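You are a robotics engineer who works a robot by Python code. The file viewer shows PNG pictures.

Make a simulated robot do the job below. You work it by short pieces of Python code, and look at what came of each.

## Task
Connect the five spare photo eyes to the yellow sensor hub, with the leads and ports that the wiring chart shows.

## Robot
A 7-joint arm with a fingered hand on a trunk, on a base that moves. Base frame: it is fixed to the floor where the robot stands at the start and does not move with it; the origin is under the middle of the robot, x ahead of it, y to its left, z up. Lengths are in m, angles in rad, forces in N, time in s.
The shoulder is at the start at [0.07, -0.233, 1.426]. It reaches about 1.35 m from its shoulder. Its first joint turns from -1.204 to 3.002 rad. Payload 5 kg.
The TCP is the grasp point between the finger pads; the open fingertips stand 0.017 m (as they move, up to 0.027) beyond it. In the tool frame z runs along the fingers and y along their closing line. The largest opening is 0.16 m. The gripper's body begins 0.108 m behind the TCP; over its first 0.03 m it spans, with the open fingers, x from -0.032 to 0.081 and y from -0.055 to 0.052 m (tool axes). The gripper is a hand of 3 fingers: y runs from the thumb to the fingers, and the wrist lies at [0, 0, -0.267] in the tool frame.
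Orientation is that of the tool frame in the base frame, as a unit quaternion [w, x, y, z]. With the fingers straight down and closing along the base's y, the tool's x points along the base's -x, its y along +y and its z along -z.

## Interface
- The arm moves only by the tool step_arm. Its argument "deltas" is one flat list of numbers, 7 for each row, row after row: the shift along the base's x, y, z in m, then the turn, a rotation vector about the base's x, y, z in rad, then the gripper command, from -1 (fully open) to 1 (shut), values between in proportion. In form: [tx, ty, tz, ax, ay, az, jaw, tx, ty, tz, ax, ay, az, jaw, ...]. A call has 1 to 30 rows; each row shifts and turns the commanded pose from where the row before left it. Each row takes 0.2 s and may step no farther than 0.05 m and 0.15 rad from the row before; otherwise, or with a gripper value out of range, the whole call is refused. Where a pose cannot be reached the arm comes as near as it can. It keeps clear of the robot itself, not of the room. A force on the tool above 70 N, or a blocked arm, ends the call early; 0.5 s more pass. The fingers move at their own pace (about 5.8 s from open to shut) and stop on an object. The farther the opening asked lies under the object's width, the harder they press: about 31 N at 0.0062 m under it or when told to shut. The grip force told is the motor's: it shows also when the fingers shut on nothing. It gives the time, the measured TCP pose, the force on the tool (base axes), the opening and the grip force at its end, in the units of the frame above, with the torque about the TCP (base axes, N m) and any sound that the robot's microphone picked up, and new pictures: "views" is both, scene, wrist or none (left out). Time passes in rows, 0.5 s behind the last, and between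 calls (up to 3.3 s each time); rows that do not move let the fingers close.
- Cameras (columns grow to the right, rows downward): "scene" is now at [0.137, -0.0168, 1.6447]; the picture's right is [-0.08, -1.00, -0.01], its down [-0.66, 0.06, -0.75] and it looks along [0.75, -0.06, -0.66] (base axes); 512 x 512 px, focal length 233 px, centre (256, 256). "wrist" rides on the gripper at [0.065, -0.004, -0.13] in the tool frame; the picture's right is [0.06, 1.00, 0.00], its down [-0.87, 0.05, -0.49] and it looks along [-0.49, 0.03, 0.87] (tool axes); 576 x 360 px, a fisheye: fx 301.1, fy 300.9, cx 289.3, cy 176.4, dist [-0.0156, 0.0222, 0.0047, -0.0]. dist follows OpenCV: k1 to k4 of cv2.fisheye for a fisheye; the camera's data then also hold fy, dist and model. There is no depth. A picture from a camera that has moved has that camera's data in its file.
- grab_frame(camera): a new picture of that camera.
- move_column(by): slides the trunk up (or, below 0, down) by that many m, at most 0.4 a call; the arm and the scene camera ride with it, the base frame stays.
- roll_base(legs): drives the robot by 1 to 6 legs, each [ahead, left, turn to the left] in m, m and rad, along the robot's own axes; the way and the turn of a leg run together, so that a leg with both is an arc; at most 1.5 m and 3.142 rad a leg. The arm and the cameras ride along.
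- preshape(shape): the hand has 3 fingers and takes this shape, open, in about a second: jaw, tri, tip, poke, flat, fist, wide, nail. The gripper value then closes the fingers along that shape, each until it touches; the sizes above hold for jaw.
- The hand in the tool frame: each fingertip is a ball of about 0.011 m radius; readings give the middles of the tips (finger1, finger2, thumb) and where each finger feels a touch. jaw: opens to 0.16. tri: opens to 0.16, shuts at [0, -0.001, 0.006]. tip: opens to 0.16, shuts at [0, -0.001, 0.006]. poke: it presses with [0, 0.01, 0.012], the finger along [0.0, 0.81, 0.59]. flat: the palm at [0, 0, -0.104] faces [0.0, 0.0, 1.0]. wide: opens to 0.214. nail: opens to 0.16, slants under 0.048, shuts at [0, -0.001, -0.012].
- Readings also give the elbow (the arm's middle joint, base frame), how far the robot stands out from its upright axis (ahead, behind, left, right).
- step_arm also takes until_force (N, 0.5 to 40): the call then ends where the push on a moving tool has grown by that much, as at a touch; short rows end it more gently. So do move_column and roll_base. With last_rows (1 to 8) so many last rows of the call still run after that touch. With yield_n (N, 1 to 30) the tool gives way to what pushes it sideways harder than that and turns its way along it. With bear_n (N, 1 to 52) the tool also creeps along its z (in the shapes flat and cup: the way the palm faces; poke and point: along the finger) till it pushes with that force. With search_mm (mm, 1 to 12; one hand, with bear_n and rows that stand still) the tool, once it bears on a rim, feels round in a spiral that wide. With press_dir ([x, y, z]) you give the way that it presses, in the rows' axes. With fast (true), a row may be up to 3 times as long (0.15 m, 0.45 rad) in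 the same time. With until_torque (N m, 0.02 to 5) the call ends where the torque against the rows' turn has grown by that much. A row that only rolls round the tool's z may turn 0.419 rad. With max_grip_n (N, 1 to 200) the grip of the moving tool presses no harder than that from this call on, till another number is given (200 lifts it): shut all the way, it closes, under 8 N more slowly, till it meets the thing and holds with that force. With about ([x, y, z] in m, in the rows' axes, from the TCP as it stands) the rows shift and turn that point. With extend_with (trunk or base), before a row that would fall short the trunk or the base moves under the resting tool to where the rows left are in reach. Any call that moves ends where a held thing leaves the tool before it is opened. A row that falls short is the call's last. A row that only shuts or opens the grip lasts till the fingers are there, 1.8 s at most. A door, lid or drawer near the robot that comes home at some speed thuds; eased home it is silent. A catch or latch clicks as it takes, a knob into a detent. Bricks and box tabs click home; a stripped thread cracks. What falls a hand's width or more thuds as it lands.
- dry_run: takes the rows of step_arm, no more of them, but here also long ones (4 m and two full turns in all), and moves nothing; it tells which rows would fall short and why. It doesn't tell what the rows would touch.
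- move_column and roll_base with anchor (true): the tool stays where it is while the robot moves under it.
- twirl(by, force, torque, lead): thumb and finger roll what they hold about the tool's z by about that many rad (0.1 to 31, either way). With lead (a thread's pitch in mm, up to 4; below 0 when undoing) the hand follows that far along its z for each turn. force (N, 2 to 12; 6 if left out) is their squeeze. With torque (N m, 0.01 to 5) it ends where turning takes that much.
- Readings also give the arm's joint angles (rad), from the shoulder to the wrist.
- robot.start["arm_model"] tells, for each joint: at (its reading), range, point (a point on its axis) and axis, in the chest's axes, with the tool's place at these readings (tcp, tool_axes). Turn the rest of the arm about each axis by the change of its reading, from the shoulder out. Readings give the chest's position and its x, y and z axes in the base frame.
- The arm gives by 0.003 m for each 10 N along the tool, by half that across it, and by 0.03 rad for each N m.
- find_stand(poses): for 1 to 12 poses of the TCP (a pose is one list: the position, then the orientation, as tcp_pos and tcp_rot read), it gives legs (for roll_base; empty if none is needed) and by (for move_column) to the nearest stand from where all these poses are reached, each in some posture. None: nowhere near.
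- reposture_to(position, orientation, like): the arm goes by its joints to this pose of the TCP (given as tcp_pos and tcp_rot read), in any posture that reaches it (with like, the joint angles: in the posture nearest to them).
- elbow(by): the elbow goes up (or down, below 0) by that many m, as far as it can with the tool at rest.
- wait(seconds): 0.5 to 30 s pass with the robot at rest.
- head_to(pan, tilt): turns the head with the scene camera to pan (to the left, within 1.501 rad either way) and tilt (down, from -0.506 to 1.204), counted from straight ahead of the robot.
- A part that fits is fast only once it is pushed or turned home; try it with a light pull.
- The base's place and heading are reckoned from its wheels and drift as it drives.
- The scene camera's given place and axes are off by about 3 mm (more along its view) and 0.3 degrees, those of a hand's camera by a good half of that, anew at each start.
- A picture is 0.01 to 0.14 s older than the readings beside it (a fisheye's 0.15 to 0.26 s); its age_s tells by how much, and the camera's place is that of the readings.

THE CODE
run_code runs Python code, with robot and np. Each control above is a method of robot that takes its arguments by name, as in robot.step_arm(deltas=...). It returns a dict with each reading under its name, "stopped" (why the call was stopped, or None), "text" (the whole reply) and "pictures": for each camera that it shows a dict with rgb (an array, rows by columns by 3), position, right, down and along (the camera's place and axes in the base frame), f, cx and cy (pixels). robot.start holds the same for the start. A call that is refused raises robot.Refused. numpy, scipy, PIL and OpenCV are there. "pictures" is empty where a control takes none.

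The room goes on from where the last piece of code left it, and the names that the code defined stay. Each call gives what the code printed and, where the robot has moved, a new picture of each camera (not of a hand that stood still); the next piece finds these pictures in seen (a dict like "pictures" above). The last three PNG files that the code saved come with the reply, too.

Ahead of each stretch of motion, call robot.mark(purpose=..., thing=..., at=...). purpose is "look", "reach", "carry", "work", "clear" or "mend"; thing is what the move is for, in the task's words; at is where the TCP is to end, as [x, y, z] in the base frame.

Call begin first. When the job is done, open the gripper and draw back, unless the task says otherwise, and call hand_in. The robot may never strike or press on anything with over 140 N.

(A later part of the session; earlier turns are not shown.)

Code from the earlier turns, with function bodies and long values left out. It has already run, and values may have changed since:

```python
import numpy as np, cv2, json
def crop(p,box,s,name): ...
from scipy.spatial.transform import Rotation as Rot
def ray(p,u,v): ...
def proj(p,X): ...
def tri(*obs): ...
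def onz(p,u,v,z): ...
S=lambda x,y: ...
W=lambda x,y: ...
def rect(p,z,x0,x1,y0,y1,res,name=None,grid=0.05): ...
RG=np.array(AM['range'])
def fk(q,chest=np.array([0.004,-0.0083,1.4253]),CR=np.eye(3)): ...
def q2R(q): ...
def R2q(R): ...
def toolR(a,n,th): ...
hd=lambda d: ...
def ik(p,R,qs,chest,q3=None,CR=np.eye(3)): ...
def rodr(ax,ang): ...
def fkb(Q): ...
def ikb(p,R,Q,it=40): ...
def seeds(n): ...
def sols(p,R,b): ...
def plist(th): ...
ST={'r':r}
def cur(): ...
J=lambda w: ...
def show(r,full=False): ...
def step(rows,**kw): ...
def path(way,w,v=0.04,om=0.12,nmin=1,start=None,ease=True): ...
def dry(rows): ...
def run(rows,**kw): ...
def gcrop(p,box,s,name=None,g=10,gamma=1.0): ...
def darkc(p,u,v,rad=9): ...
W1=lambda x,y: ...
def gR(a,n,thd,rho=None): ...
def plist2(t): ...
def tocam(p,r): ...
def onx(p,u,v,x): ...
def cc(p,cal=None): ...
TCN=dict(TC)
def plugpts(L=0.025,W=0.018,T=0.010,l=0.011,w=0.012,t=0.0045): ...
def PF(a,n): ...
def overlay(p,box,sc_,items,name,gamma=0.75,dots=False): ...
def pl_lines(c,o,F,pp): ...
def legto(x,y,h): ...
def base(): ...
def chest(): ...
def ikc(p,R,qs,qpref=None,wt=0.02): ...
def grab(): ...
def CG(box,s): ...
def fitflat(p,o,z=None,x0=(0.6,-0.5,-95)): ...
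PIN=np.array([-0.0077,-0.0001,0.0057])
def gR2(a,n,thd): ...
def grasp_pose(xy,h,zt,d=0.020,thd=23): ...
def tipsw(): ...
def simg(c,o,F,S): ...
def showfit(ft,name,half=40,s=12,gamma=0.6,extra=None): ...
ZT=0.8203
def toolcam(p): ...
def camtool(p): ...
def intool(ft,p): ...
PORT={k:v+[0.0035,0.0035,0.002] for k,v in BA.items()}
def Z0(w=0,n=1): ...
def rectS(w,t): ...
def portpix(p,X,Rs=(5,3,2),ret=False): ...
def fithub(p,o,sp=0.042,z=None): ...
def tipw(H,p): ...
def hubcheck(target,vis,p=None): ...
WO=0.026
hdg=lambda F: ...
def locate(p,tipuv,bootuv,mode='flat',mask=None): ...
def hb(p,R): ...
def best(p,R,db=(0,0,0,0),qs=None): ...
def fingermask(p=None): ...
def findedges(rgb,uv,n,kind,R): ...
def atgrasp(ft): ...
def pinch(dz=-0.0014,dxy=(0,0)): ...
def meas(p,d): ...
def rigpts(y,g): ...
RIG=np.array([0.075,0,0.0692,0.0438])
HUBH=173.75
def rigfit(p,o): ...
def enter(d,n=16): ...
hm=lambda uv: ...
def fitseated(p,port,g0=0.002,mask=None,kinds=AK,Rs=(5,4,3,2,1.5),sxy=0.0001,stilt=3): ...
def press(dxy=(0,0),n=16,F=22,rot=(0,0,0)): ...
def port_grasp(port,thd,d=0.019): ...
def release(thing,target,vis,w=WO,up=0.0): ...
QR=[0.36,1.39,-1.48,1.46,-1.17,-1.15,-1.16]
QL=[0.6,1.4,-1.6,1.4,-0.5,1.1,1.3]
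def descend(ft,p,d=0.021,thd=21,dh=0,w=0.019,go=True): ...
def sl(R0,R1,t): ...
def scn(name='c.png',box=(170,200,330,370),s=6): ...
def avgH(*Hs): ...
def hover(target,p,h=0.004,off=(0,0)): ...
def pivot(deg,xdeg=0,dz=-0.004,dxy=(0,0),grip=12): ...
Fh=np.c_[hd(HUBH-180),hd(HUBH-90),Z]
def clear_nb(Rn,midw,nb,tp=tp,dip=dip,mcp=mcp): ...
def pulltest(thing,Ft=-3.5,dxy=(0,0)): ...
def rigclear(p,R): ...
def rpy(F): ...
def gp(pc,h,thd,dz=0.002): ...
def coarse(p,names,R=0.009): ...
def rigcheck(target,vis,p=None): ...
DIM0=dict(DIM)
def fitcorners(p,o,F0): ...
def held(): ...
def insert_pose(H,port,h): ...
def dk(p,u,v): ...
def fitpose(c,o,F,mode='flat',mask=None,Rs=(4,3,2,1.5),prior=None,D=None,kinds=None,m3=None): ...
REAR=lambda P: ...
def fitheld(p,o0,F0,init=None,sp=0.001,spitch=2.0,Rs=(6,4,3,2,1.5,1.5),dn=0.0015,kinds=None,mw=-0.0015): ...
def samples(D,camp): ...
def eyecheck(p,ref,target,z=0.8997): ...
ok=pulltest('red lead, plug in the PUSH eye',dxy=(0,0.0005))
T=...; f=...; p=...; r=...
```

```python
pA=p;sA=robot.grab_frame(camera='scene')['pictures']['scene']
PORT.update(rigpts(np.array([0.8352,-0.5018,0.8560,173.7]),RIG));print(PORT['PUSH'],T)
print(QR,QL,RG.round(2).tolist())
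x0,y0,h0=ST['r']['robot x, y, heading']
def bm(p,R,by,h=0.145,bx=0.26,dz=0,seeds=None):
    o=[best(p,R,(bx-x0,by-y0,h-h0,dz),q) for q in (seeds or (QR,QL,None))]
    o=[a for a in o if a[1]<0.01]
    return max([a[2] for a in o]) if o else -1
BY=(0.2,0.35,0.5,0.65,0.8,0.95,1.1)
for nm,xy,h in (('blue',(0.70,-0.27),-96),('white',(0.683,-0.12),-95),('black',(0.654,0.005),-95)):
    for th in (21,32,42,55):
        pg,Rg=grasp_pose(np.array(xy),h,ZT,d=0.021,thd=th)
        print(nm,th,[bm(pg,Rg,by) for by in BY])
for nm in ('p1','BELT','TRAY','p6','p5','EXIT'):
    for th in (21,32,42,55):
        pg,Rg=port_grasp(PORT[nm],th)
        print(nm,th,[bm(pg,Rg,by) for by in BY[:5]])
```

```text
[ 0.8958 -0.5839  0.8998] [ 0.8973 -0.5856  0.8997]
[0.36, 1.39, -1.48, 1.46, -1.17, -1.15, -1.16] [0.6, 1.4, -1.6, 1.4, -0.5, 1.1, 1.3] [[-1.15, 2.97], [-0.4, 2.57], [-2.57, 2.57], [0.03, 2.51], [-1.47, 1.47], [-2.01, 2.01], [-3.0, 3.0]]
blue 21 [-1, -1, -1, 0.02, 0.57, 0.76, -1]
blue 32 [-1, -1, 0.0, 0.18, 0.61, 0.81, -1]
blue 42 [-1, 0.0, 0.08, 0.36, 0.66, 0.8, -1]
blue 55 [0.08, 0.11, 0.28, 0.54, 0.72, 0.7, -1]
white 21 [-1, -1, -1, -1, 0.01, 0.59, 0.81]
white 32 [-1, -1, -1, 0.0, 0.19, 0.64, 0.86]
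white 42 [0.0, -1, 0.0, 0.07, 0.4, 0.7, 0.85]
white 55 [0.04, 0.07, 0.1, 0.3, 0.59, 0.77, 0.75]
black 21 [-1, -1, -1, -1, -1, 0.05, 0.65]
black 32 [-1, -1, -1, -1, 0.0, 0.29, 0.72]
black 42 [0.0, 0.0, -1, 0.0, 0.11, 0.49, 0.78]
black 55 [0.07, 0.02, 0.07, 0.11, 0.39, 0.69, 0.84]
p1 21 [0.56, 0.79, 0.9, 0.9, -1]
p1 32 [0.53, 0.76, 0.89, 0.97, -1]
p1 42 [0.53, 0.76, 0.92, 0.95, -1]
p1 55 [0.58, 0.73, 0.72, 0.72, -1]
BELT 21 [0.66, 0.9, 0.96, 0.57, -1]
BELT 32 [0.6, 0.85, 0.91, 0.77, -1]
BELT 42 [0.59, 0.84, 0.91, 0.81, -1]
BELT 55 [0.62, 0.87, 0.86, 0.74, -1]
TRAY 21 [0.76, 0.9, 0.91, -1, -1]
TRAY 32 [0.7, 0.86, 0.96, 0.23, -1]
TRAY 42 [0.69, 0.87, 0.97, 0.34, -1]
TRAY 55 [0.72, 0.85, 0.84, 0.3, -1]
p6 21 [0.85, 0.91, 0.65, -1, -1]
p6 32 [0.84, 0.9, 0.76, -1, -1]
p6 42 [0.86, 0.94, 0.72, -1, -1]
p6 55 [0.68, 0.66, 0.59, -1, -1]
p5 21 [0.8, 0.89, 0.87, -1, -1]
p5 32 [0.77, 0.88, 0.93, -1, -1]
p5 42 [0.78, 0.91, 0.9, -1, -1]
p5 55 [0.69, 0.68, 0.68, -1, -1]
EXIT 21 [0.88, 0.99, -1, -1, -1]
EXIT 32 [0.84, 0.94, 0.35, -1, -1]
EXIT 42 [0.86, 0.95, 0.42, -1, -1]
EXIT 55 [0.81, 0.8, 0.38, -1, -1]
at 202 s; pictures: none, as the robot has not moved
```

```python
USED=[2,3]
for th in (21,30,36):
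  for dh in (0,8,12,16):
    pg,Rg=port_grasp(PORT['p1'],th)
    Q=Rot.from_rotvec(-np.radians(dh)*hd(HUBH-180)).as_matrix();c=pg+Rg@PIN
    print(th,dh,rigclear(c-Q@Rg@PIN,Q@Rg))
for th in (28,32,36):
  for dh in (0,12):
    pg,Rg=grasp_pose(np.array((0.70,-0.27)),-96+dh,ZT,d=0.021,thd=th)
    print(th,dh,[[bm(pg,Rg,by,h=h) for by in (0.62,0.66,0.7)] for h in (0.145,0.3)])
for nm in ('p1','BELT'):
    pg,Rg=port_grasp(PORT[nm],20);print(nm,[[bm(pg,Rg,by,h=h) for by in (0.62,0.66,0.7)] for h in (0.145,0.3)])
for y in (-0.05,-0.15,-0.25):
    pg,Rg=grasp_pose(np.array((0.70,y)),90,ZT,d=0.021,thd=22);print(y,[[bm(pg,Rg,by,h=h) for by in (0.62,0.66,0.7)] for h in (0.145,0.3)])
```

```text
21 0 {'tDIP': -2, 'tMCP': 32, 'tCMC': 81, 'f2DIP': 31, 'f2PIP': 65, 'f2MCP': 103, 'palmA': 100, 'palmB': 120, 'wrist': 205}
21 8 {'tDIP': 2, 'tMCP': 39, 'tCMC': 86, 'f2DIP': 28, 'f2PIP': 61, 'f2MCP': 107, 'palmA': 105, 'palmB': 114, 'wrist': 210}
21 12 {'tDIP': 5, 'tMCP': 42, 'tCMC': 89, 'f2DIP': 26, 'f2PIP': 59, 'f2MCP': 104, 'palmA': 107, 'palmB': 111, 'wrist': 212}
21 16 {'tDIP': 8, 'tMCP': 45, 'tCMC': 91, 'f2DIP': 24, 'f2PIP': 57, 'f2MCP': 102, 'palmA': 110, 'palmB': 108, 'wrist': 215}
30 0 {'tDIP': -1, 'tMCP': 32, 'tCMC': 82, 'f2DIP': 29, 'f2PIP': 60, 'f2MCP': 103, 'palmA': 99, 'palmB': 122, 'wrist': 206}
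30 8 {'tDIP': 2, 'tMCP': 39, 'tCMC': 86, 'f2DIP': 25, 'f2PIP': 56, 'f2MCP': 101, 'palmA': 104, 'palmB': 119, 'wrist': 210}
30 12 {'tDIP': 4, 'tMCP': 42, 'tCMC': 88, 'f2DIP': 23, 'f2PIP': 54, 'f2MCP': 99, 'palmA': 106, 'palmB': 117, 'wrist': 212}
30 16 {'tDIP': 7, 'tMCP': 44, 'tCMC': 91, 'f2DIP': 21, 'f2PIP': 52, 'f2MCP': 97, 'palmA': 109, 'palmB': 115, 'wrist': 215}
36 0 {'tDIP': -1, 'tMCP': 32, 'tCMC': 82, 'f2DIP': 27, 'f2PIP': 56, 'f2MCP': 100, 'palmA': 99, 'palmB': 118, 'wrist': 207}
36 8 {'tDIP': 2, 'tMCP': 39, 'tCMC': 87, 'f2DIP': 23, 'f2PIP': 52, 'f2MCP': 97, 'palmA': 104, 'palmB': 114, 'wrist': 210}
36 12 {'tDIP': 4, 'tMCP': 41, 'tCMC': 89, 'f2DIP': 21, 'f2PIP': 50, 'f2MCP': 95, 'palmA': 106, 'palmB': 113, 'wrist': 212}
36 16 {'tDIP': 7, 'tMCP': 44, 'tCMC': 91, 'f2DIP': 19, 'f2PIP': 48, 'f2MCP': 93, 'palmA': 108, 'palmB': 111, 'wrist': 215}
28 0 [[0.05, 0.13, 0.24], [0.12, 0.22, 0.33]]
28 12 [[0.51, 0.55, 0.69], [0.33, 0.52, 0.68]]
32 0 [[0.11, 0.2, 0.32], [0.2, 0.31, 0.42]]
32 12 [[0.46, 0.59, 0.73], [0.47, 0.63, 0.75]]
36 0 [[0.18, 0.28, 0.39], [0.29, 0.4, 0.5]]
36 12 [[0.49, 0.64, 0.76], [0.58, 0.71, 0.82]]
p1 [[1.01, 0.83, 0.61], [0.92, 0.85, 0.65]]
BELT [[0.73, 0.48, 0.25], [0.83, 0.61, 0.22]]
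-0.05 [[0.48, 0.37, 0.25], [0.43, 0.34, 0.22]]
-0.15 [[0.17, -1, -1], [0.13, -1, -1]]
-0.25 [[-1, -1, -1], [-1, -1, -1]]
at 202 s; pictures: none, as the robot has not moved
```

```python
BY=(0.5,0.55,0.6,0.65)
for dz in (0,-0.1,-0.2):
  print('dz',dz)
  for th in (23,28):
    pg,Rg=grasp_pose(np.array((0.70,-0.27)),-96+12,ZT,d=0.021,thd=th)
    print(' blue',th,[bm(pg,Rg,by,dz=dz) for by in BY])
  for nm in ('p1','BELT'):
    pg,Rg=port_grasp(PORT[nm],20);print(' ',nm,[bm(pg,Rg,by,dz=dz) for by in BY])
  for y in (-0.1,-0.2):
    pg,Rg=grasp_pose(np.array((0.70,y)),90,ZT,d=0.021,thd=24);print(' ',y,[bm(pg,Rg,by,dz=dz) for by in BY])
```

```text
dz 0
 blue 23 [0.23, 0.32, 0.42, 0.56]
 blue 28 [-1, 0.0, 0.52, 0.53]
  p1 [0.91, 0.94, 0.99, 0.88]
  BELT [0.95, 0.88, 0.78, 0.54]
  -0.1 [0.7, 0.57, 0.45, 0.31]
  -0.2 [0.45, 0.31, 0.08, -1]
dz -0.1
 blue 23 [-1, -1, -1, 0.0]
 blue 28 [-1, -1, -1, 0.16]
  p1 [0.76, 0.79, 0.83, 0.89]
  BELT [0.83, 0.87, 0.75, 0.56]
  -0.1 [0.7, 0.62, 0.49, 0.38]
  -0.2 [0.49, 0.38, 0.24, 0.04]
dz -0.2
 blue 23 [-1, -1, -1, 0.02]
 blue 28 [-1, -1, 0.05, 0.22]
  p1 [0.67, 0.69, 0.72, 0.77]
  BELT [0.72, 0.74, 0.78, 0.32]
  -0.1 [0.7, 0.61, 0.5, 0.39]
  -0.2 [0.5, 0.39, 0.27, 0.13]
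at 202 s; pictures: none, as the robot has not moved
```

```python
p0,R0=cur()
for by,th,dh in ((0.6,28,12),(0.6,34,12),(0.66,28,12),(0.66,32,12),(0.7,26,12),(0.72,22,12)):
    pg,Rg=grasp_pose(np.array((0.70,-0.27)),-96+dh,ZT,d=0.021,thd=th);pg=pg-[0,by-y0,0]
    way=[(p0+[-0.006,-0.03,0.035],R0),(np.array([0.80,-0.68,0.99]),sl(R0,Rg,0.4)),(pg+[0,0,0.08],Rg),(pg,Rg)]
    rows=path(way,WO);print(by,th,dh,dry(rows)[:200].split('\n')[0],best(pg,Rg,qs=QR),best(pg,Rg,qs=QL)[:3],best(pg,Rg)[:3])
```

```text
0.6 28 12 every row is in reach (array([-0.44,  1.22, -0.31,  1.68, -0.93, -1.48, -1.85]), 0.0, 0.52, array([ 0.39, -0.55,  1.33])) (array([-0.44,  1.22, -0.31,  1.68, -0.93, -1.48, -1.85]), 0.0, 0.52) (array([-0.44,  1.22, -0.31,  1.68, -0.93, -1.48, -1.85]), 0.0, 0.52)
0.6 34 12 every row is in reach (array([-0.34,  1.32, -0.45,  1.7 , -1.05, -1.3 , -1.66]), 0.0, 0.41, array([ 0.42, -0.56,  1.37])) (array([-0.34,  1.32, -0.45,  1.7 , -1.05, -1.3 , -1.66]), 0.0, 0.41) (array([-0.34,  1.32, -0.45,  1.7 , -1.05, -1.3 , -1.66]), 0.0, 0.41)
0.66 28 12 every row is in reach (array([-0.  ,  1.39, -0.93,  1.59, -0.91, -1.28, -1.65]), 0.0, 0.55, array([ 0.47, -0.56,  1.4 ])) (array([-0.  ,  1.39, -0.93,  1.59, -0.91, -1.28, -1.65]), 0.0, 0.55) (array([-0.  ,  1.39, -0.93,  1.59, -0.91, -1.28, -1.65]), 0.0, 0.55)
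0.66 32 12 every row is in reach (array([ 0.13,  1.43, -1.1 ,  1.61, -0.88, -1.18, -1.65]), 0.0, 0.59, array([ 0.48, -0.56,  1.42])) (array([ 0.13,  1.43, -1.1 ,  1.61, -0.88, -1.18, -1.65]), 0.0, 0.59) (array([ 0.13,  1.43, -1.1 ,  1.61, -0.88, -1.18, -1.65]), 0.0, 0.59)
0.7 26 12 every row is in reach (array([ 0.21,  1.41, -1.21,  1.53, -0.8 , -1.24, -1.7 ]), 0.0, 0.67, array([ 0.48, -0.56,  1.41])) (array([ 0.21,  1.41, -1.21,  1.53, -0.8 , -1.24, -1.7 ]), 0.0, 0.67) (array([ 0.21,  1.41, -1.21,  1.53, -0.8 , -1.24, -1.7 ]), 0.0, 0.67)
0.72 22 12 every row is in reach (array([ 0.26,  1.39, -1.29,  1.47, -0.77, -1.28, -1.71]), 0.0, 0.7, array([ 0.49, -0.55,  1.4 ])) (array([ 0.26,  1.39, -1.29,  1.47, -0.77, -1.28, -1.71]), 0.0, 0.7) (array([ 0.26,  1.39, -1.29,  1.47, -0.77, -1.28, -1.71]), 0.0, 0.7)
at 202 s; pictures: scene, wrist
```

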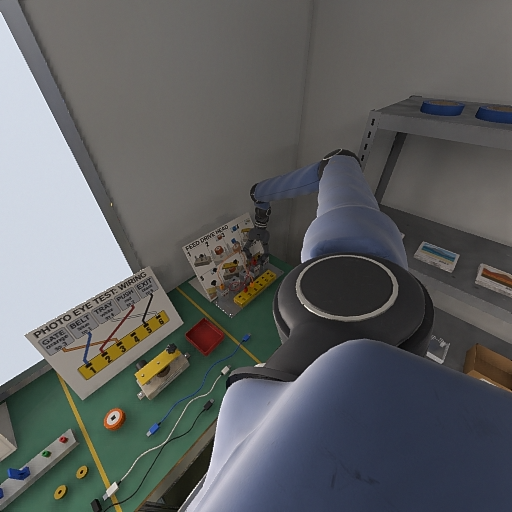

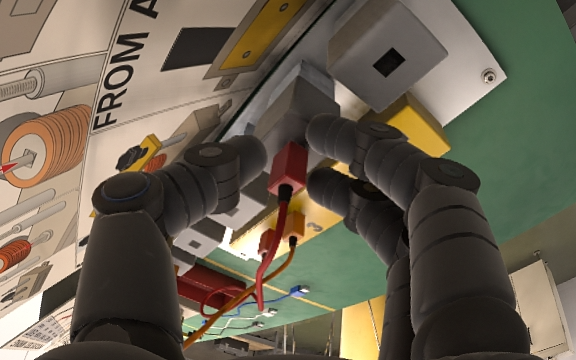

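```python
by=0.66
pg,Rg=grasp_pose(np.array((0.70,-0.27)),-96+12,ZT,d=0.021,thd=26);hb(pg,Rg)
pe=pg-[0,by-y0,0]+[0,0,0.05]
way=[(p0+[-0.003,-0.012,0.018],R0),(p0+[-0.012,-0.05,0.045],R0),(np.array([0.79,-0.69,0.975]),sl(R0,Rg,0.3)),(pe+[0.015,0.003,0.05],sl(R0,Rg,0.75)),(pe,Rg)]
rows=path(way,WO,v=0.025);t=dry(rows);print(len(rows),t)
if 'every row' in t:
    robot.mark(purpose='clear',thing='red lead, plug in the PUSH eye',at=way[1][0].tolist())
    n1=int(np.argmax(np.cumsum(rows[:,1])<-0.05))+1
    robot.mark(purpose='reach',thing='blue lead, plug for port 1',at=pe.tolist())
    r=run(rows);show(r)
    pB=grab();sB=scn('c.png',box=(170,200,330,370),s=6)
```

```text
tDIP [ 0.727 -0.218] clear over bench 0.0063
  tMCP [ 0.746 -0.179] clear over bench 0.0114
  tCMC [ 0.729 -0.134] clear over bench 0.0358
  f2DIP [ 0.662 -0.23 ] clear over bench 0.0152
  f2PIP [ 0.647 -0.2  ] clear over bench 0.0343
  f2MCP [ 0.654 -0.15 ] clear over bench 0.0506
  palmA [ 0.727 -0.124] clear over bench 0.0227
  palmB [ 0.639 -0.146] clear over bench 0.0552
  wrist [ 0.683 -0.006] clear over bench 0.0843
17 every row is in reach
fingertips at the last pose, as now bent (base frame): [[0.689, -0.725, 0.907], [0.675, -0.715, 0.882], [0.72, -0.71, 0.881]]
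t: 206.3; stopped: None; tcp_pos: [0.6997, -0.7098, 0.8916]; tcp_rot: [0.43, 0.718, -0.449, 0.314]; wrist_force: [-0.2, -0.4, 0.2]; moment: [0.01, 0.01, 0.02]; width: 0.0251; finger_force: 0.0; joint angles: [1.082, 1.391, -2.143, 1.653, -1.225, -1.183, -1.164]; elbow: [0.5516, -0.5415, 1.4534]; fingertips: [[0.0147, 0.0239, 0.0072], [-0.0147, 0.0239, 0.006], [0.0003, -0.0257, 0.0057]]; joints allow a turn about the tool's z of: [4.363, -1.92]
at 206 s; pictures: scene, wrist, c.png
```

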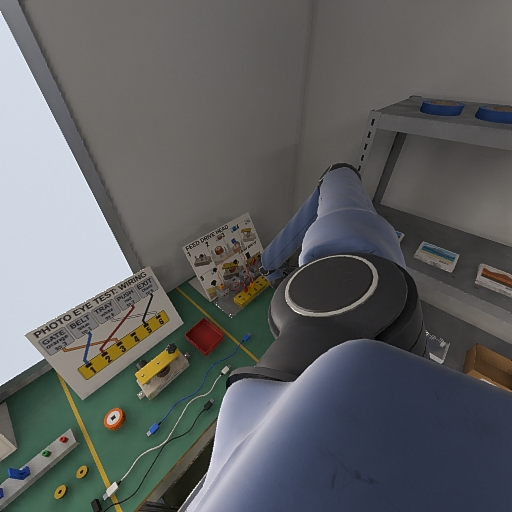

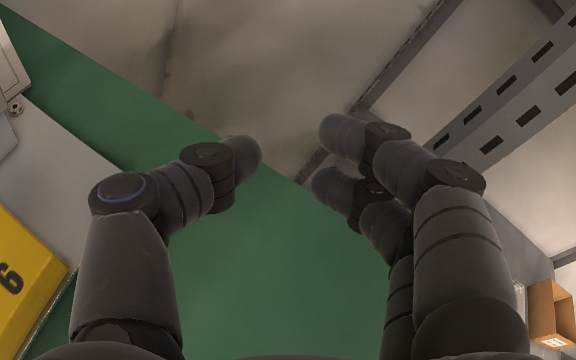

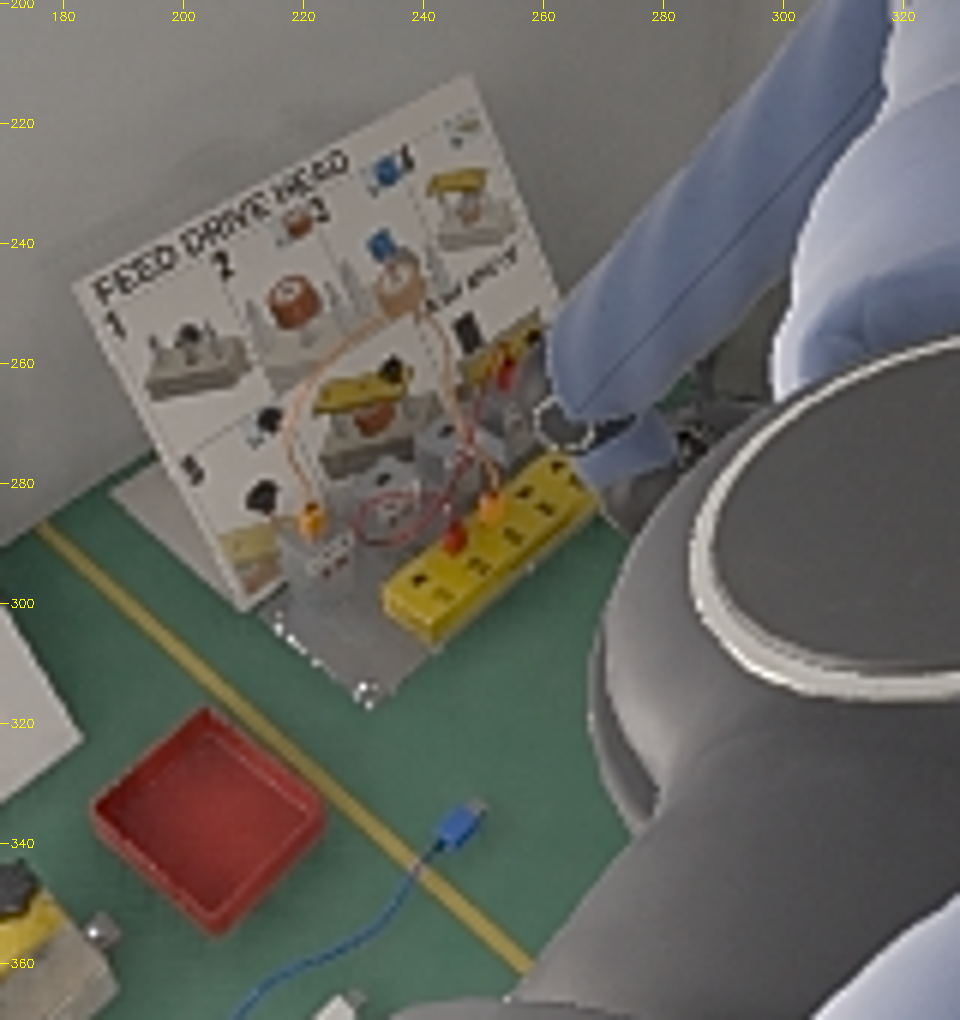

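```python
robot.mark(purpose='reach',thing='blue lead, plug for port 1',at=(pg+[0,0,0.05]).tolist())
r=robot.roll_base(legs=[legto(x0,by,h0)]);ST['r']=r;show(r);print(r['robot x, y, heading'])
p=grab();gcrop(p,(0,0,576,360),2,'a.png',g=50,gamma=0.7);sC=scn('c.png',box=(200,150,360,320),s=6)
```

```text
t: 209.2; stopped: None; tcp_pos: [0.6978, -0.2338, 0.8888]; tcp_rot: [0.43, 0.719, -0.448, 0.314]; wrist_force: [-0.6, -0.3, 0.7]; moment: [0.01, 0.03, 0.03]; width: 0.0251; finger_force: 0.2; joint angles: [1.08, 1.391, -2.145, 1.649, -1.215, -1.182, -1.173]; elbow: [0.5438, -0.0663, 1.454]; fingertips: [[0.0147, 0.0239, 0.0072], [-0.0147, 0.0239, 0.006], [0.0003, -0.0257, 0.0057]]
[0.253, 0.6808, 0.15]
at 209 s; pictures: scene, wrist, a.png, c.png
```

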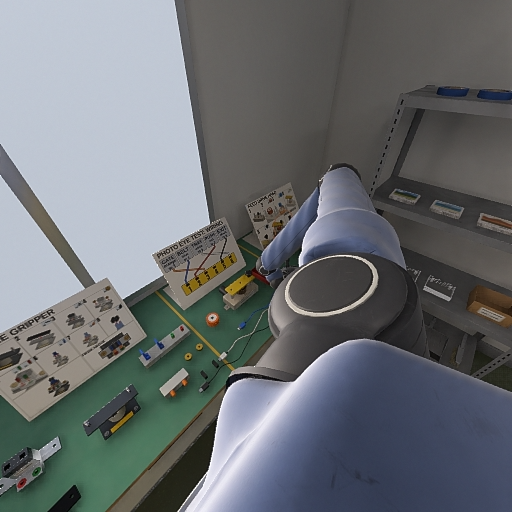

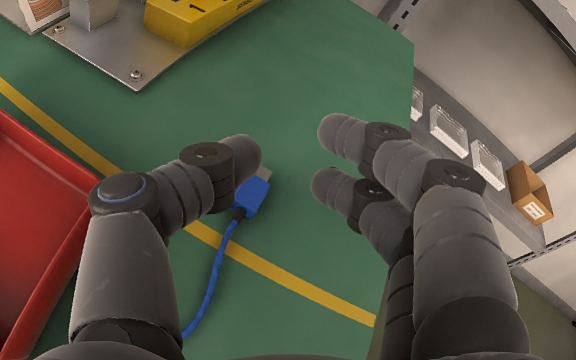

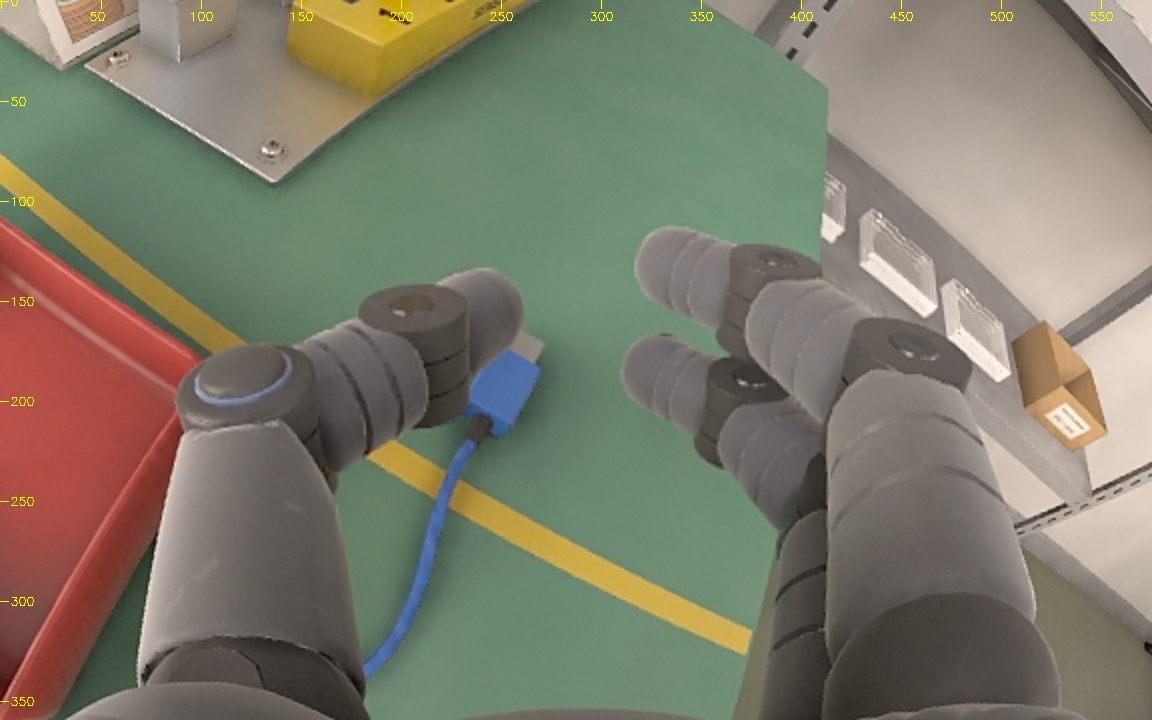

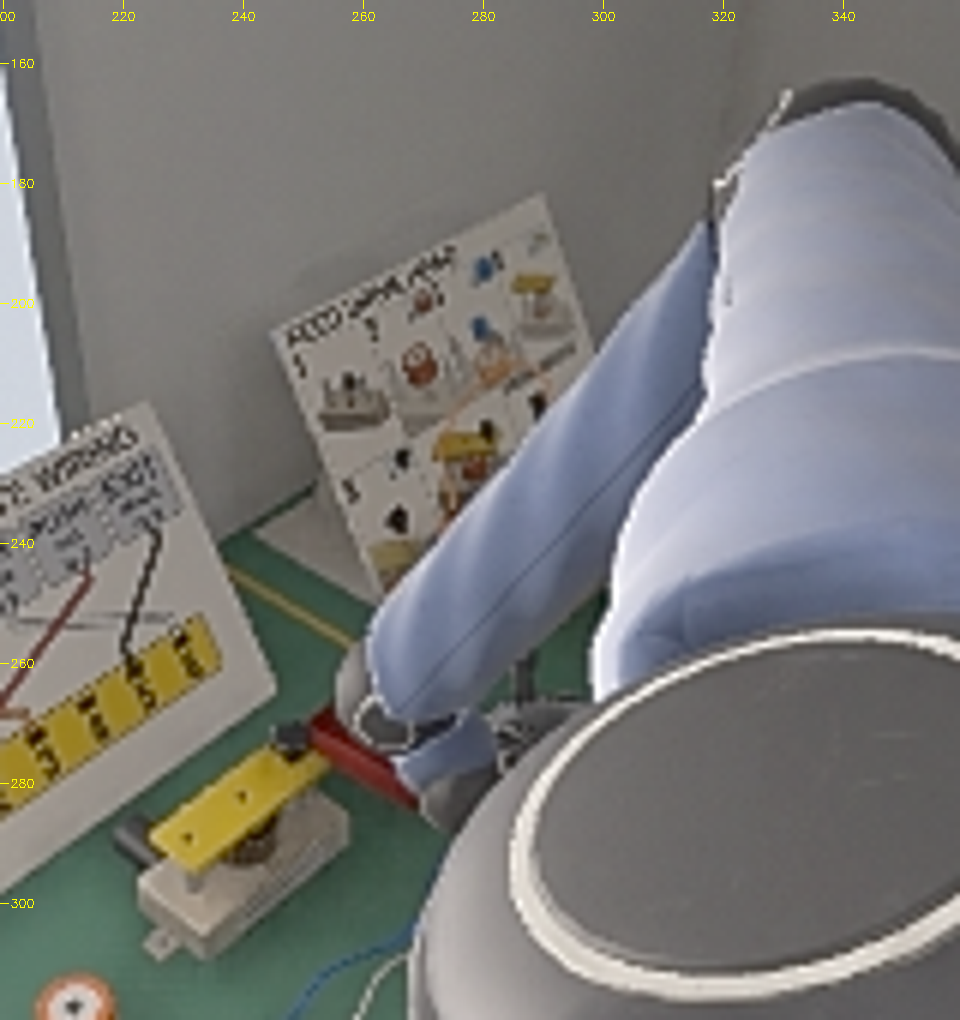

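```python
ft=locate(p,(266,168),(236,220),mask=fingermask());showfit(ft,'a.png')
c=cc(p)
print('tray rim',[onz(c,u,v,0.852).round(3) for u,v in ((100,180),(90,225),(60,275),(20,345))])
print('plate corner',onz(c,137,91,0.822),'screw',onz(c,135.5,73,0.8245),'hub corner',onz(c,190,22,0.856))
print('expected hub corner',(PORT['p3']+PORT['p4'])/2+Fh@[-0.039,0.128,0])
print('cable',[onz(c,u,v,ZT+0.002).round(3) for u,v in ((220,255),(212,290),(185,335))])
h=hdg(ft['F'])
pg,Rg=grasp_pose((ft['o']-0.021*hd(h)+0.021*hd(h+12))[:2],h+12,ZT,d=0.021,thd=25);hb(pg,Rg);print(pg,best(pg,Rg))
```

```text
len 0.0462 [ 0.7021 -0.2583  0.8265] -95.2 0.46 | free z [ 0.7016 -0.2605  0.823 ] -95.4 0.37
tray rim [array([ 0.783, -0.196,  0.852]), array([ 0.774, -0.172,  0.852]), array([ 0.775, -0.143,  0.852]), array([ 0.777, -0.103,  0.852])]
plate corner [ 0.8192 -0.2871  0.822 ] screw [ 0.8314 -0.3017  0.8245] hub corner [ 0.8145 -0.3546  0.856 ]
expected hub corner [ 0.8104 -0.3703  0.856 ]
cable [array([ 0.705, -0.2  ,  0.822]), array([ 0.702, -0.177,  0.822]), array([ 0.707, -0.146,  0.822])]
  tDIP [ 0.733 -0.206] clear over bench 0.0058
  tMCP [ 0.751 -0.166] clear over bench 0.0103
  tCMC [ 0.734 -0.121] clear over bench 0.0339
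  f2DIP [ 0.668 -0.219] clear over bench 0.0148
  f2PIP [ 0.652 -0.188] clear over bench 0.0333
  f2MCP [ 0.659 -0.138] clear over bench 0.0487
  palmA [ 0.732 -0.112] clear over bench 0.0206
  palmB [ 0.643 -0.135] clear over bench 0.0533
  wrist [0.685 0.007] clear over bench 0.0801
[ 0.7066 -0.235   0.8402] (array([ 0.02,  1.37, -0.95,  1.57, -0.89, -1.34, -1.68]), 0.0, 0.58, array([ 0.46, -0.08,  1.39]))
at 209 s; pictures: a.png
```

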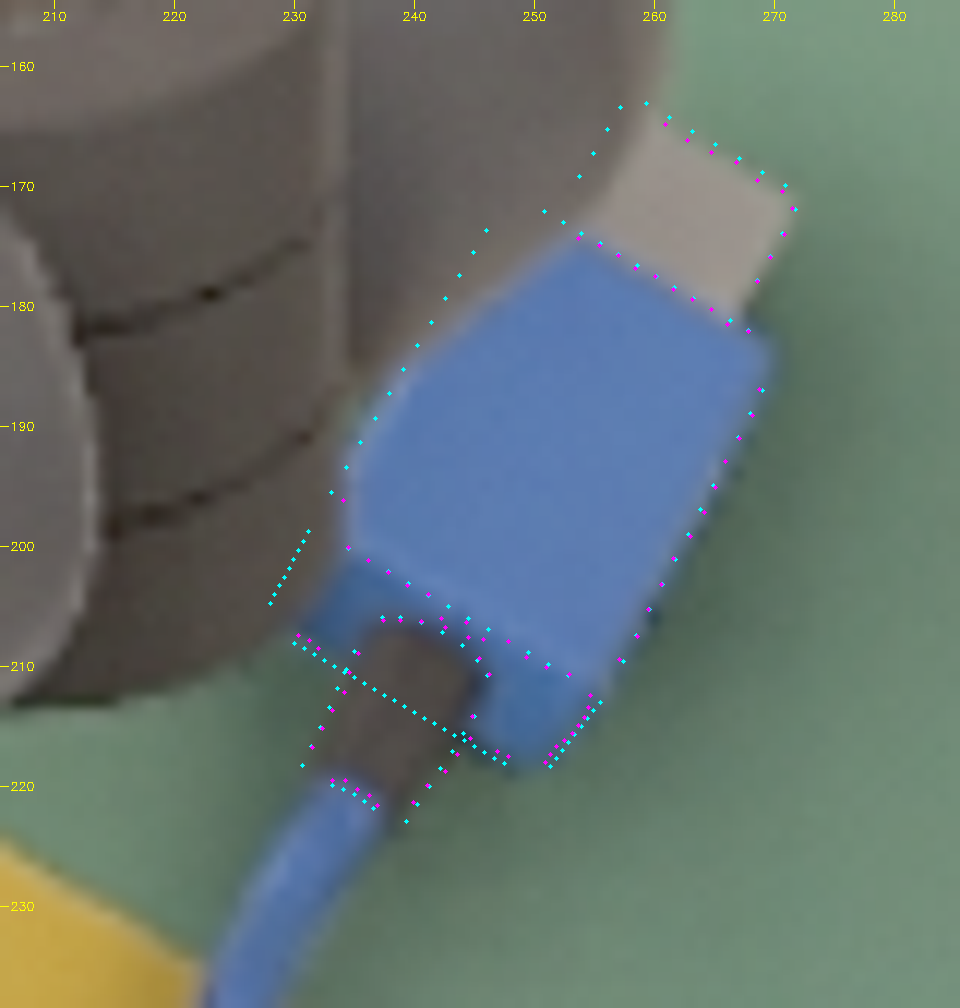

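```python
ct=cc(TCN)
def ray(c,u,v):
    a=onz(c,u,v,c['position'][2]+1.0)-c['position'];return a/np.linalg.norm(a)
for uv in ((121,186),(124,183),(147,183)):
    a=ray(ct,*uv);print([(ct['position']+a*(xx-ct['position'][0])/a[0]).round(4) for xx in (0.011,0.014)])
def thumbpts(ym=-0.06):
    P=[[x,ym+0.012*np.cos(t),-0.062+0.012*np.sin(t)] for x in np.linspace(-0.014,0.014,8) for t in np.linspace(0,6.28,24)]
    for s in np.linspace(0,1,8):
        P+=[[0.012*np.sin(t),ym+(-0.04-ym)*s+0.012*np.cos(t),-0.062-0.053*s] for t in np.linspace(0,6.28,24)]
    return np.array(P)
for th in (25,30,35):
  for dh in (8,12):
    pg,Rg=grasp_pose((ft['o']-0.0195*hd(h)+0.0195*hd(h+dh))[:2],h+dh,ZT,d=0.0195,thd=th)
    X=pg+thumbpts()@Rg.T;print(th,dh,np.hypot(np.maximum(0.774-X[:,0],0),np.maximum(X[:,2]-0.852,0)).min().round(4),X[:,0].max().round(4))
```

```text
Traceback (most recent call last):
  File "code2", line 30, in onz
    o,d=ray(p,u,v);return o+d*(z-o[2])/d[2]
        ~~~^^^^^^^
  File "code122", line 3, in ray
    a=onz(c,u,v,c['position'][2]+1.0)-c['position'];return a/np.linalg.norm(a)
      ~~~^^^^^^^^^^^^^^^^^^^^^^^^^^^^
  File "code2", line 30, in onz
    o,d=ray(p,u,v);return o+d*(z-o[2])/d[2]
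        ~~~^^^^^^^
  File "code122", line 3, in ray
    a=onz(c,u,v,c['position'][2]+1.0)-c['position'];return a/np.linalg.norm(a)
      ~~~^^^^^^^^^^^^^^^^^^^^^^^^^^^^
RecursionError: maximum recursion depth exceeded
at 209 s; pictures: none, as the robot has not moved
```

```python
import linecache
src=''.join(linecache.getlines('code2'))
exec(src[src.index('def ray'):src.index('def proj')])
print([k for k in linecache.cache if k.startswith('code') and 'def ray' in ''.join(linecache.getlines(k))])
for uv in ((121,186),(124,183),(147,183)):
    o_,a=ray(ct,*uv);print([(o_+a*(xx-o_[0])/a[0]).round(4) for xx in (0.011,0.014)])
def thumbpts(ym=-0.06):
    P=[[x,ym+0.012*np.cos(t),-0.062+0.012*np.sin(t)] for x in np.linspace(-0.014,0.014,8) for t in np.linspace(0,6.28,24)]
    for s in np.linspace(0,1,8):
        P+=[[0.012*np.sin(t),ym+(-0.04-ym)*s+0.012*np.cos(t),-0.062-0.053*s] for t in np.linspace(0,6.28,24)]
    return np.array(P)
for th in (25,30,35):
  for dh in (8,12):
    pg,Rg=grasp_pose((ft['o']-0.0195*hd(h)+0.0195*hd(h+dh))[:2],h+dh,ZT,d=0.0195,thd=th)
    X=pg+thumbpts()@Rg.T;print(th,dh,np.hypot(np.maximum(0.774-X[:,0],0),np.maximum(X[:,2]-0.852,0)).min().round(4),X[:,0].max().round(4))
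```

```text
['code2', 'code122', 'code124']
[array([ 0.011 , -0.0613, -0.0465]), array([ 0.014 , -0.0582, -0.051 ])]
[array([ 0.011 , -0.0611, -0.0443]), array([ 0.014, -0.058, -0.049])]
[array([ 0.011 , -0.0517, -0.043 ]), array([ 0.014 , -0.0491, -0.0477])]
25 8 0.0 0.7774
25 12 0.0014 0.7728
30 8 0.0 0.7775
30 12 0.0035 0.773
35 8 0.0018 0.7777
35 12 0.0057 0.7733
at 209 s; pictures: none, as the robot has not moved
```

```python
def gpose(ft,d,thd,dh,off=0):
    h=hdg(ft['F']);zt=ft['o'][2]-0.0064
    return grasp_pose((ft['o']-d*hd(h)+d*hd(h+dh)+off*hd(h+90))[:2],h+dh,zt,d=d,thd=thd)
pg,Rg=gpose(ft,0.0195,35,12,-0.002)
robot.mark(purpose='reach',thing='blue lead, plug for port 1',at=pg.tolist())
rows=path([(pg+[0,0,0.028],Rg)],0.021,v=0.008,om=0.05,start=camtool(p));print(dry(rows))
r=run(np.r_[rows,Z0(0.021)]);show(r)
p=grab();f1=fitpose(cc(p),ft['o'],ft['F'],'flat',Rs=(7,5,3,2,1.5),mask=fingermask());f2=fitpose(cc(p),f1['o'],f1['F'],'flatz',Rs=(2,1.5),mask=fingermask())
for f in (f1,f2): print(f['o'],hdg(f['F']),f['rms'])
showfit(f2,'a.png')
```

```text
every row is in reach
fingertips at the last pose, as now bent (base frame): [[0.688, -0.256, 0.886], [0.676, -0.241, 0.863], [0.726, -0.233, 0.86]]
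t: 210.9; stopped: None; tcp_pos: [0.7032, -0.2371, 0.8703]; tcp_rot: [0.38, 0.753, -0.46, 0.277]; wrist_force: [-0.2, 0.2, -0.1]; moment: [0.02, 0.0, -0.04]; width: 0.0206; finger_force: 0.1; joint angles: [1.138, 1.477, -2.168, 1.672, -0.904, -1.075, -1.529]; elbow: [0.5075, -0.0825, 1.4808]; fingertips: [[0.0155, 0.0212, 0.0075], [-0.0158, 0.0211, 0.0063], [0.0004, -0.0219, 0.0053]]; joints allow a turn about the tool's z of: [4.538, -1.571]
[ 0.701  -0.2579  0.8265] -95.15819343236146 0.4
[ 0.7009 -0.2583  0.8257] -95.16778478709672 0.3
at 211 s; pictures: scene, wrist, a.png
```

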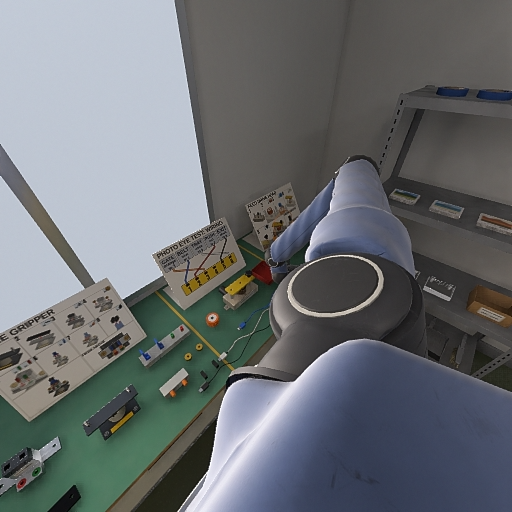

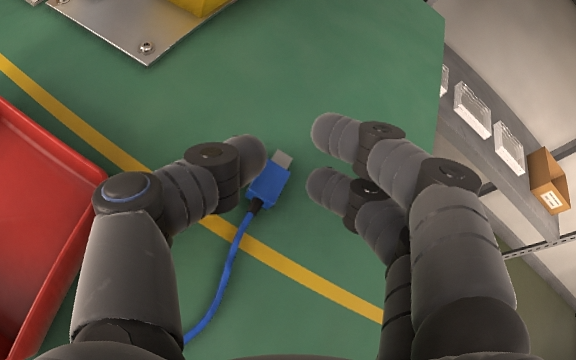

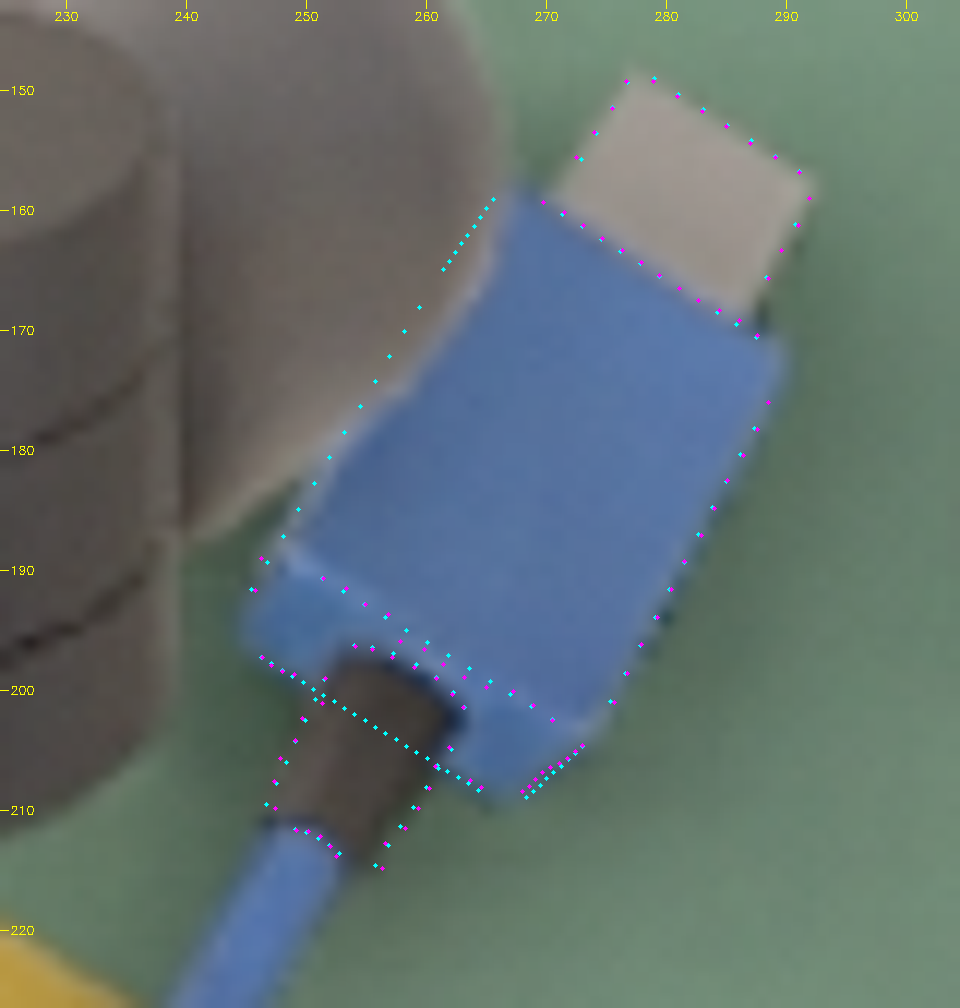

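```python
ft=f2
fo=dict(o=ft['o']-0.002*hd(hdg(ft['F'])+90),F=ft['F'])
r=descend(fo,p,d=0.0185,thd=35,dh=12,w=0.018)
w,ft,o0,F0=atgrasp(ft)
```

```text
t: 213.8; stopped: stopped in row 12: the force on the tool changed by as much as was asked; the commanded pose now lies on the row's line, as far along as the tool got; tcp_pos: [0.7035, -0.2367, 0.843]; tcp_rot: [0.374, 0.756, -0.462, 0.276]; wrist_force: [0.4, -0.2, 0.7]; moment: [0.01, -0.05, 0.0]; width: 0.0183; finger_force: 0.2; joint angles: [1.049, 1.443, -2.124, 1.627, -0.836, -1.051, -1.55]; elbow: [0.519, -0.0727, 1.463]; fingertips: [[0.0158, 0.0189, 0.0064], [-0.0149, 0.0203, 0.0058], [-0.0008, -0.021, 0.0047]]; touch: [None, None, [-0.0074, -0.0215, 0.018]]; joints allow a turn about the tool's z of: [4.712, -1.571]; stopped in row 12: the force on the tool changed by as much as was asked; the commanded pose now lies on the row's line, as far along as the tool got
[ 0.699  -0.2593  0.8261] -95.2 0.31 tips in plug frame [[-2.0, 5.8, 31.5], [-15.8, 21.2, 8.9], [-25.8, -21.2, 7.6]]
at 214 s; pictures: scene, wrist, a.png
```

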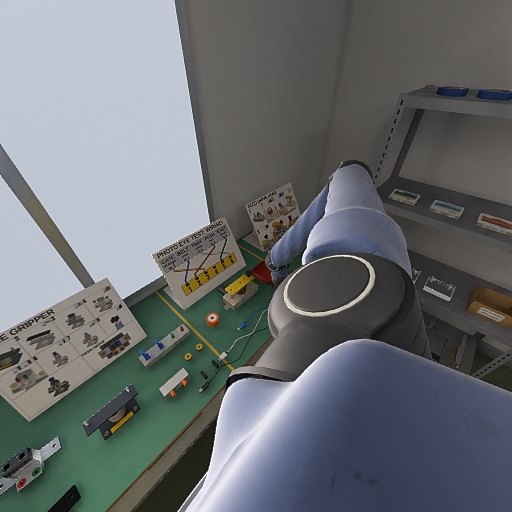

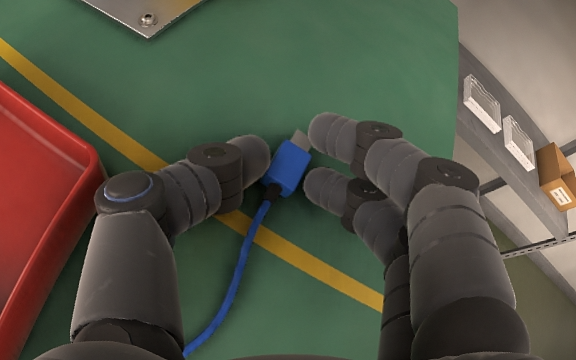

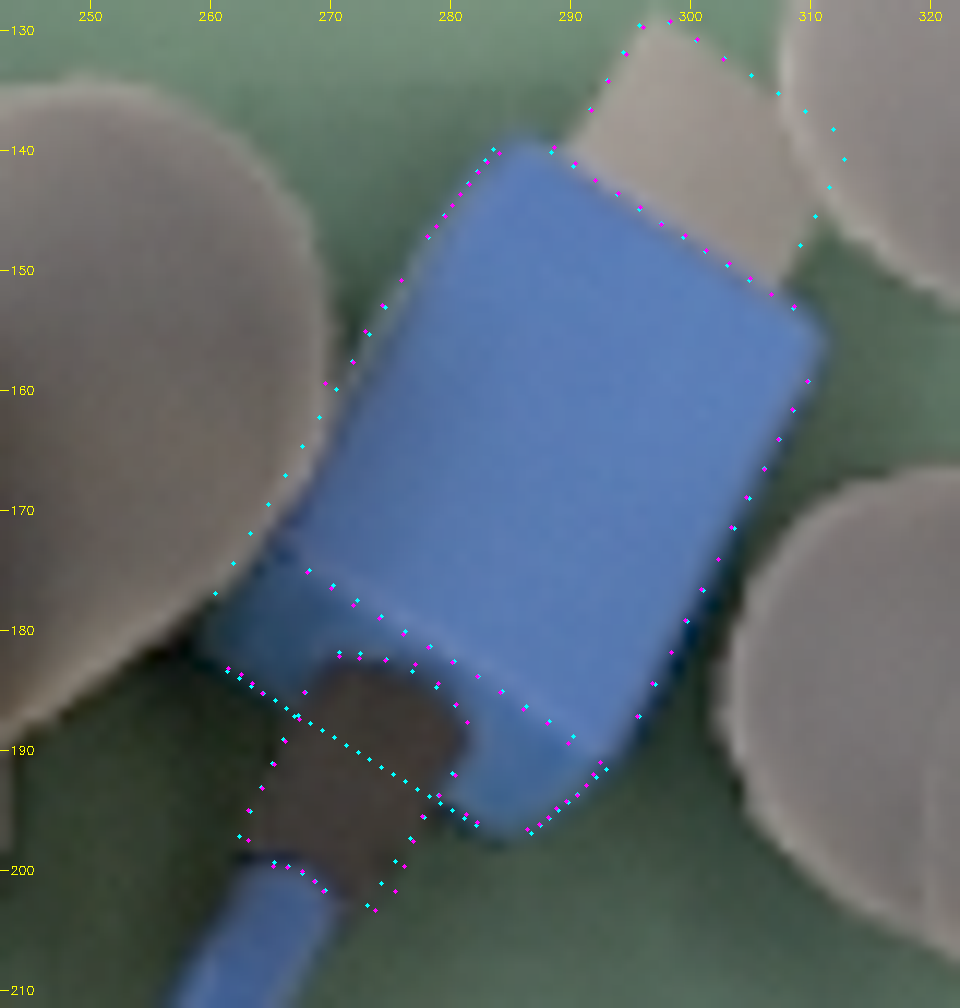

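```python
c=cc(w)
print('tray rim',[onz(c,u,v,0.852).round(3) for u,v in ((90,143),(99,160),(93,180),(60,235),(20,300))])
def thumbpts(ym=-0.06,zm=-0.049):
    P=[[x,ym+0.0118*np.cos(t),zm+0.0118*np.sin(t)] for x in np.linspace(-0.013,0.013,8) for t in np.linspace(0,6.28,24)]
    for s in np.linspace(0,1,8):
        P+=[[0.012*np.sin(t),ym+(-0.04-ym)*s+0.012*np.cos(t),zm+(-0.115-zm)*s] for t in np.linspace(0,6.28,24)]
    return np.array(P)
for th in (24,26,28,30):
  for dh in (10,12):
    pg,Rg=gpose(ft,0.018,th,dh,-0.001)
    X=pg+thumbpts(-0.0565)@Rg.T;tp=(pg+np.array(ST['r']['fingertips'])@Rg.T-ft['o'])@ft['F']
    print(th,dh,np.hypot(np.maximum(0.772-X[:,0],0),np.maximum(X[:,2]-0.852,0)).min().round(4),X[X[:,0].argmax()].round(4),(1e3*tp).round(1).tolist(),pg-camtool(w)[0])
gcrop(w,(0,100,240,300),4,'a.png',g=20,gamma=0.7)
```

```text
tray rim [array([ 0.785, -0.198,  0.852]), array([ 0.777, -0.194,  0.852]), array([ 0.774, -0.185,  0.852]), array([ 0.775, -0.16 ,  0.852]), array([ 0.777, -0.129,  0.852])]
24 10 0.0043 [ 0.7677 -0.1864  0.8463] [[-4.7, 8.1, 30.8], [-14.5, 22.3, 5.3], [-22.6, -20.5, 3.8]] [-0.0012 -0.0005 -0.0038]
24 12 0.0063 [ 0.7657 -0.1841  0.8463] [[-4.5, 7.7, 30.8], [-13.7, 22.2, 5.3], [-23.3, -20.4, 3.8]] [-0.0013 -0.0004 -0.0038]
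26 10 0.0043 [ 0.7677 -0.187   0.848 ] [[-3.9, 8.0, 30.4], [-14.4, 22.3, 5.4], [-22.6, -20.5, 3.8]] [-0.0012 -0.0008 -0.0038]
26 12 0.0062 [ 0.7658 -0.1847  0.848 ] [[-3.6, 7.5, 30.4], [-13.7, 22.2, 5.4], [-23.4, -20.4, 3.8]] [-0.0012 -0.0008 -0.0038]
28 10 0.0042 [ 0.7678 -0.1876  0.8496] [[-3.0, 7.8, 29.9], [-14.4, 22.3, 5.4], [-22.6, -20.5, 3.8]] [-0.0011 -0.0012 -0.0037]
28 12 0.0061 [ 0.7659 -0.1853  0.8496] [[-2.7, 7.3, 29.9], [-13.7, 22.2, 5.4], [-23.4, -20.4, 3.8]] [-0.0012 -0.0011 -0.0037]
30 10 0.0042 [ 0.7678 -0.1883  0.8513] [[-2.1, 7.7, 29.4], [-14.4, 22.3, 5.4], [-22.7, -20.5, 3.9]] [-0.0011 -0.0015 -0.0037]
30 12 0.006 [ 0.766  -0.186   0.8513] [[-1.9, 7.1, 29.4], [-13.7, 22.2, 5.4], [-23.4, -20.3, 3.9]] [-0.0012 -0.0014 -0.0037]
at 214 s; pictures: a.png
```

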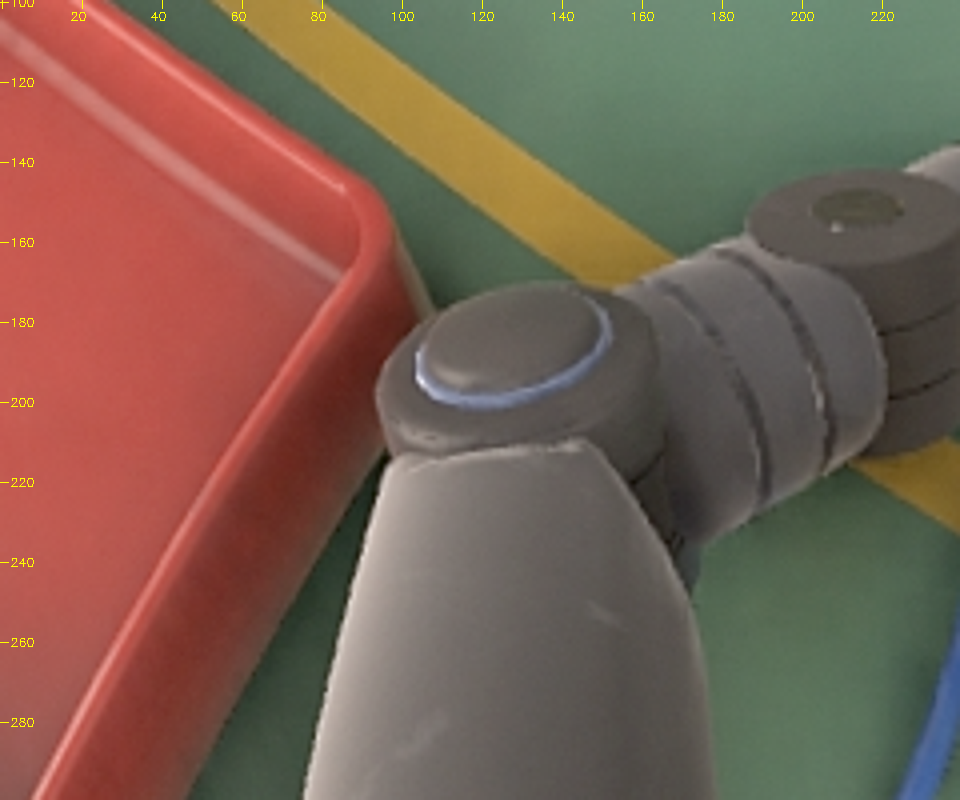

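```python
pg,Rg=gpose(ft,0.0185,24,10,-0.001)
rows=path([(pg+[0,0,0.0015],Rg)],0.018,om=0.06,start=camtool(w))
r=step(np.r_[rows,Z0(0.018)],until_force=5);show(r)
w,ft,o0,F0=atgrasp(ft)
```

```text
t: 215.2; stopped: stopped in row 5: the force on the tool changed by as much as was asked; the commanded pose now lies on the row's line, as far along as the tool got; tcp_pos: [0.7025, -0.237, 0.8433]; tcp_rot: [0.423, 0.721, -0.452, 0.311]; wrist_force: [0.6, 0.1, 0.1]; moment: [0.0, -0.04, 0.01]; width: 0.0183; finger_force: 0.1; joint angles: [0.965, 1.337, -2.079, 1.559, -1.084, -1.148, -1.257]; elbow: [0.5624, -0.0567, 1.4242]; fingertips: [[0.0147, 0.0203, 0.0055], [-0.0149, 0.0203, 0.0058], [-0.0008, -0.021, 0.0047]]; touch: [None, None, [-0.0064, -0.0245, 0.0192]]; joints allow a turn about the tool's z of: [4.538, -1.92]; stopped in row 5: the force on the tool changed by as much as was asked; the commanded pose now lies on the row's line, as far along as the tool got
[ 0.696  -0.2587  0.826 ] -95.9 0.35 tips in plug frame [[-6.5, 6.9, 32.2], [-16.6, 19.8, 7.5], [-25.9, -22.9, 6.1]]
at 215 s; pictures: scene, wrist, a.png
```

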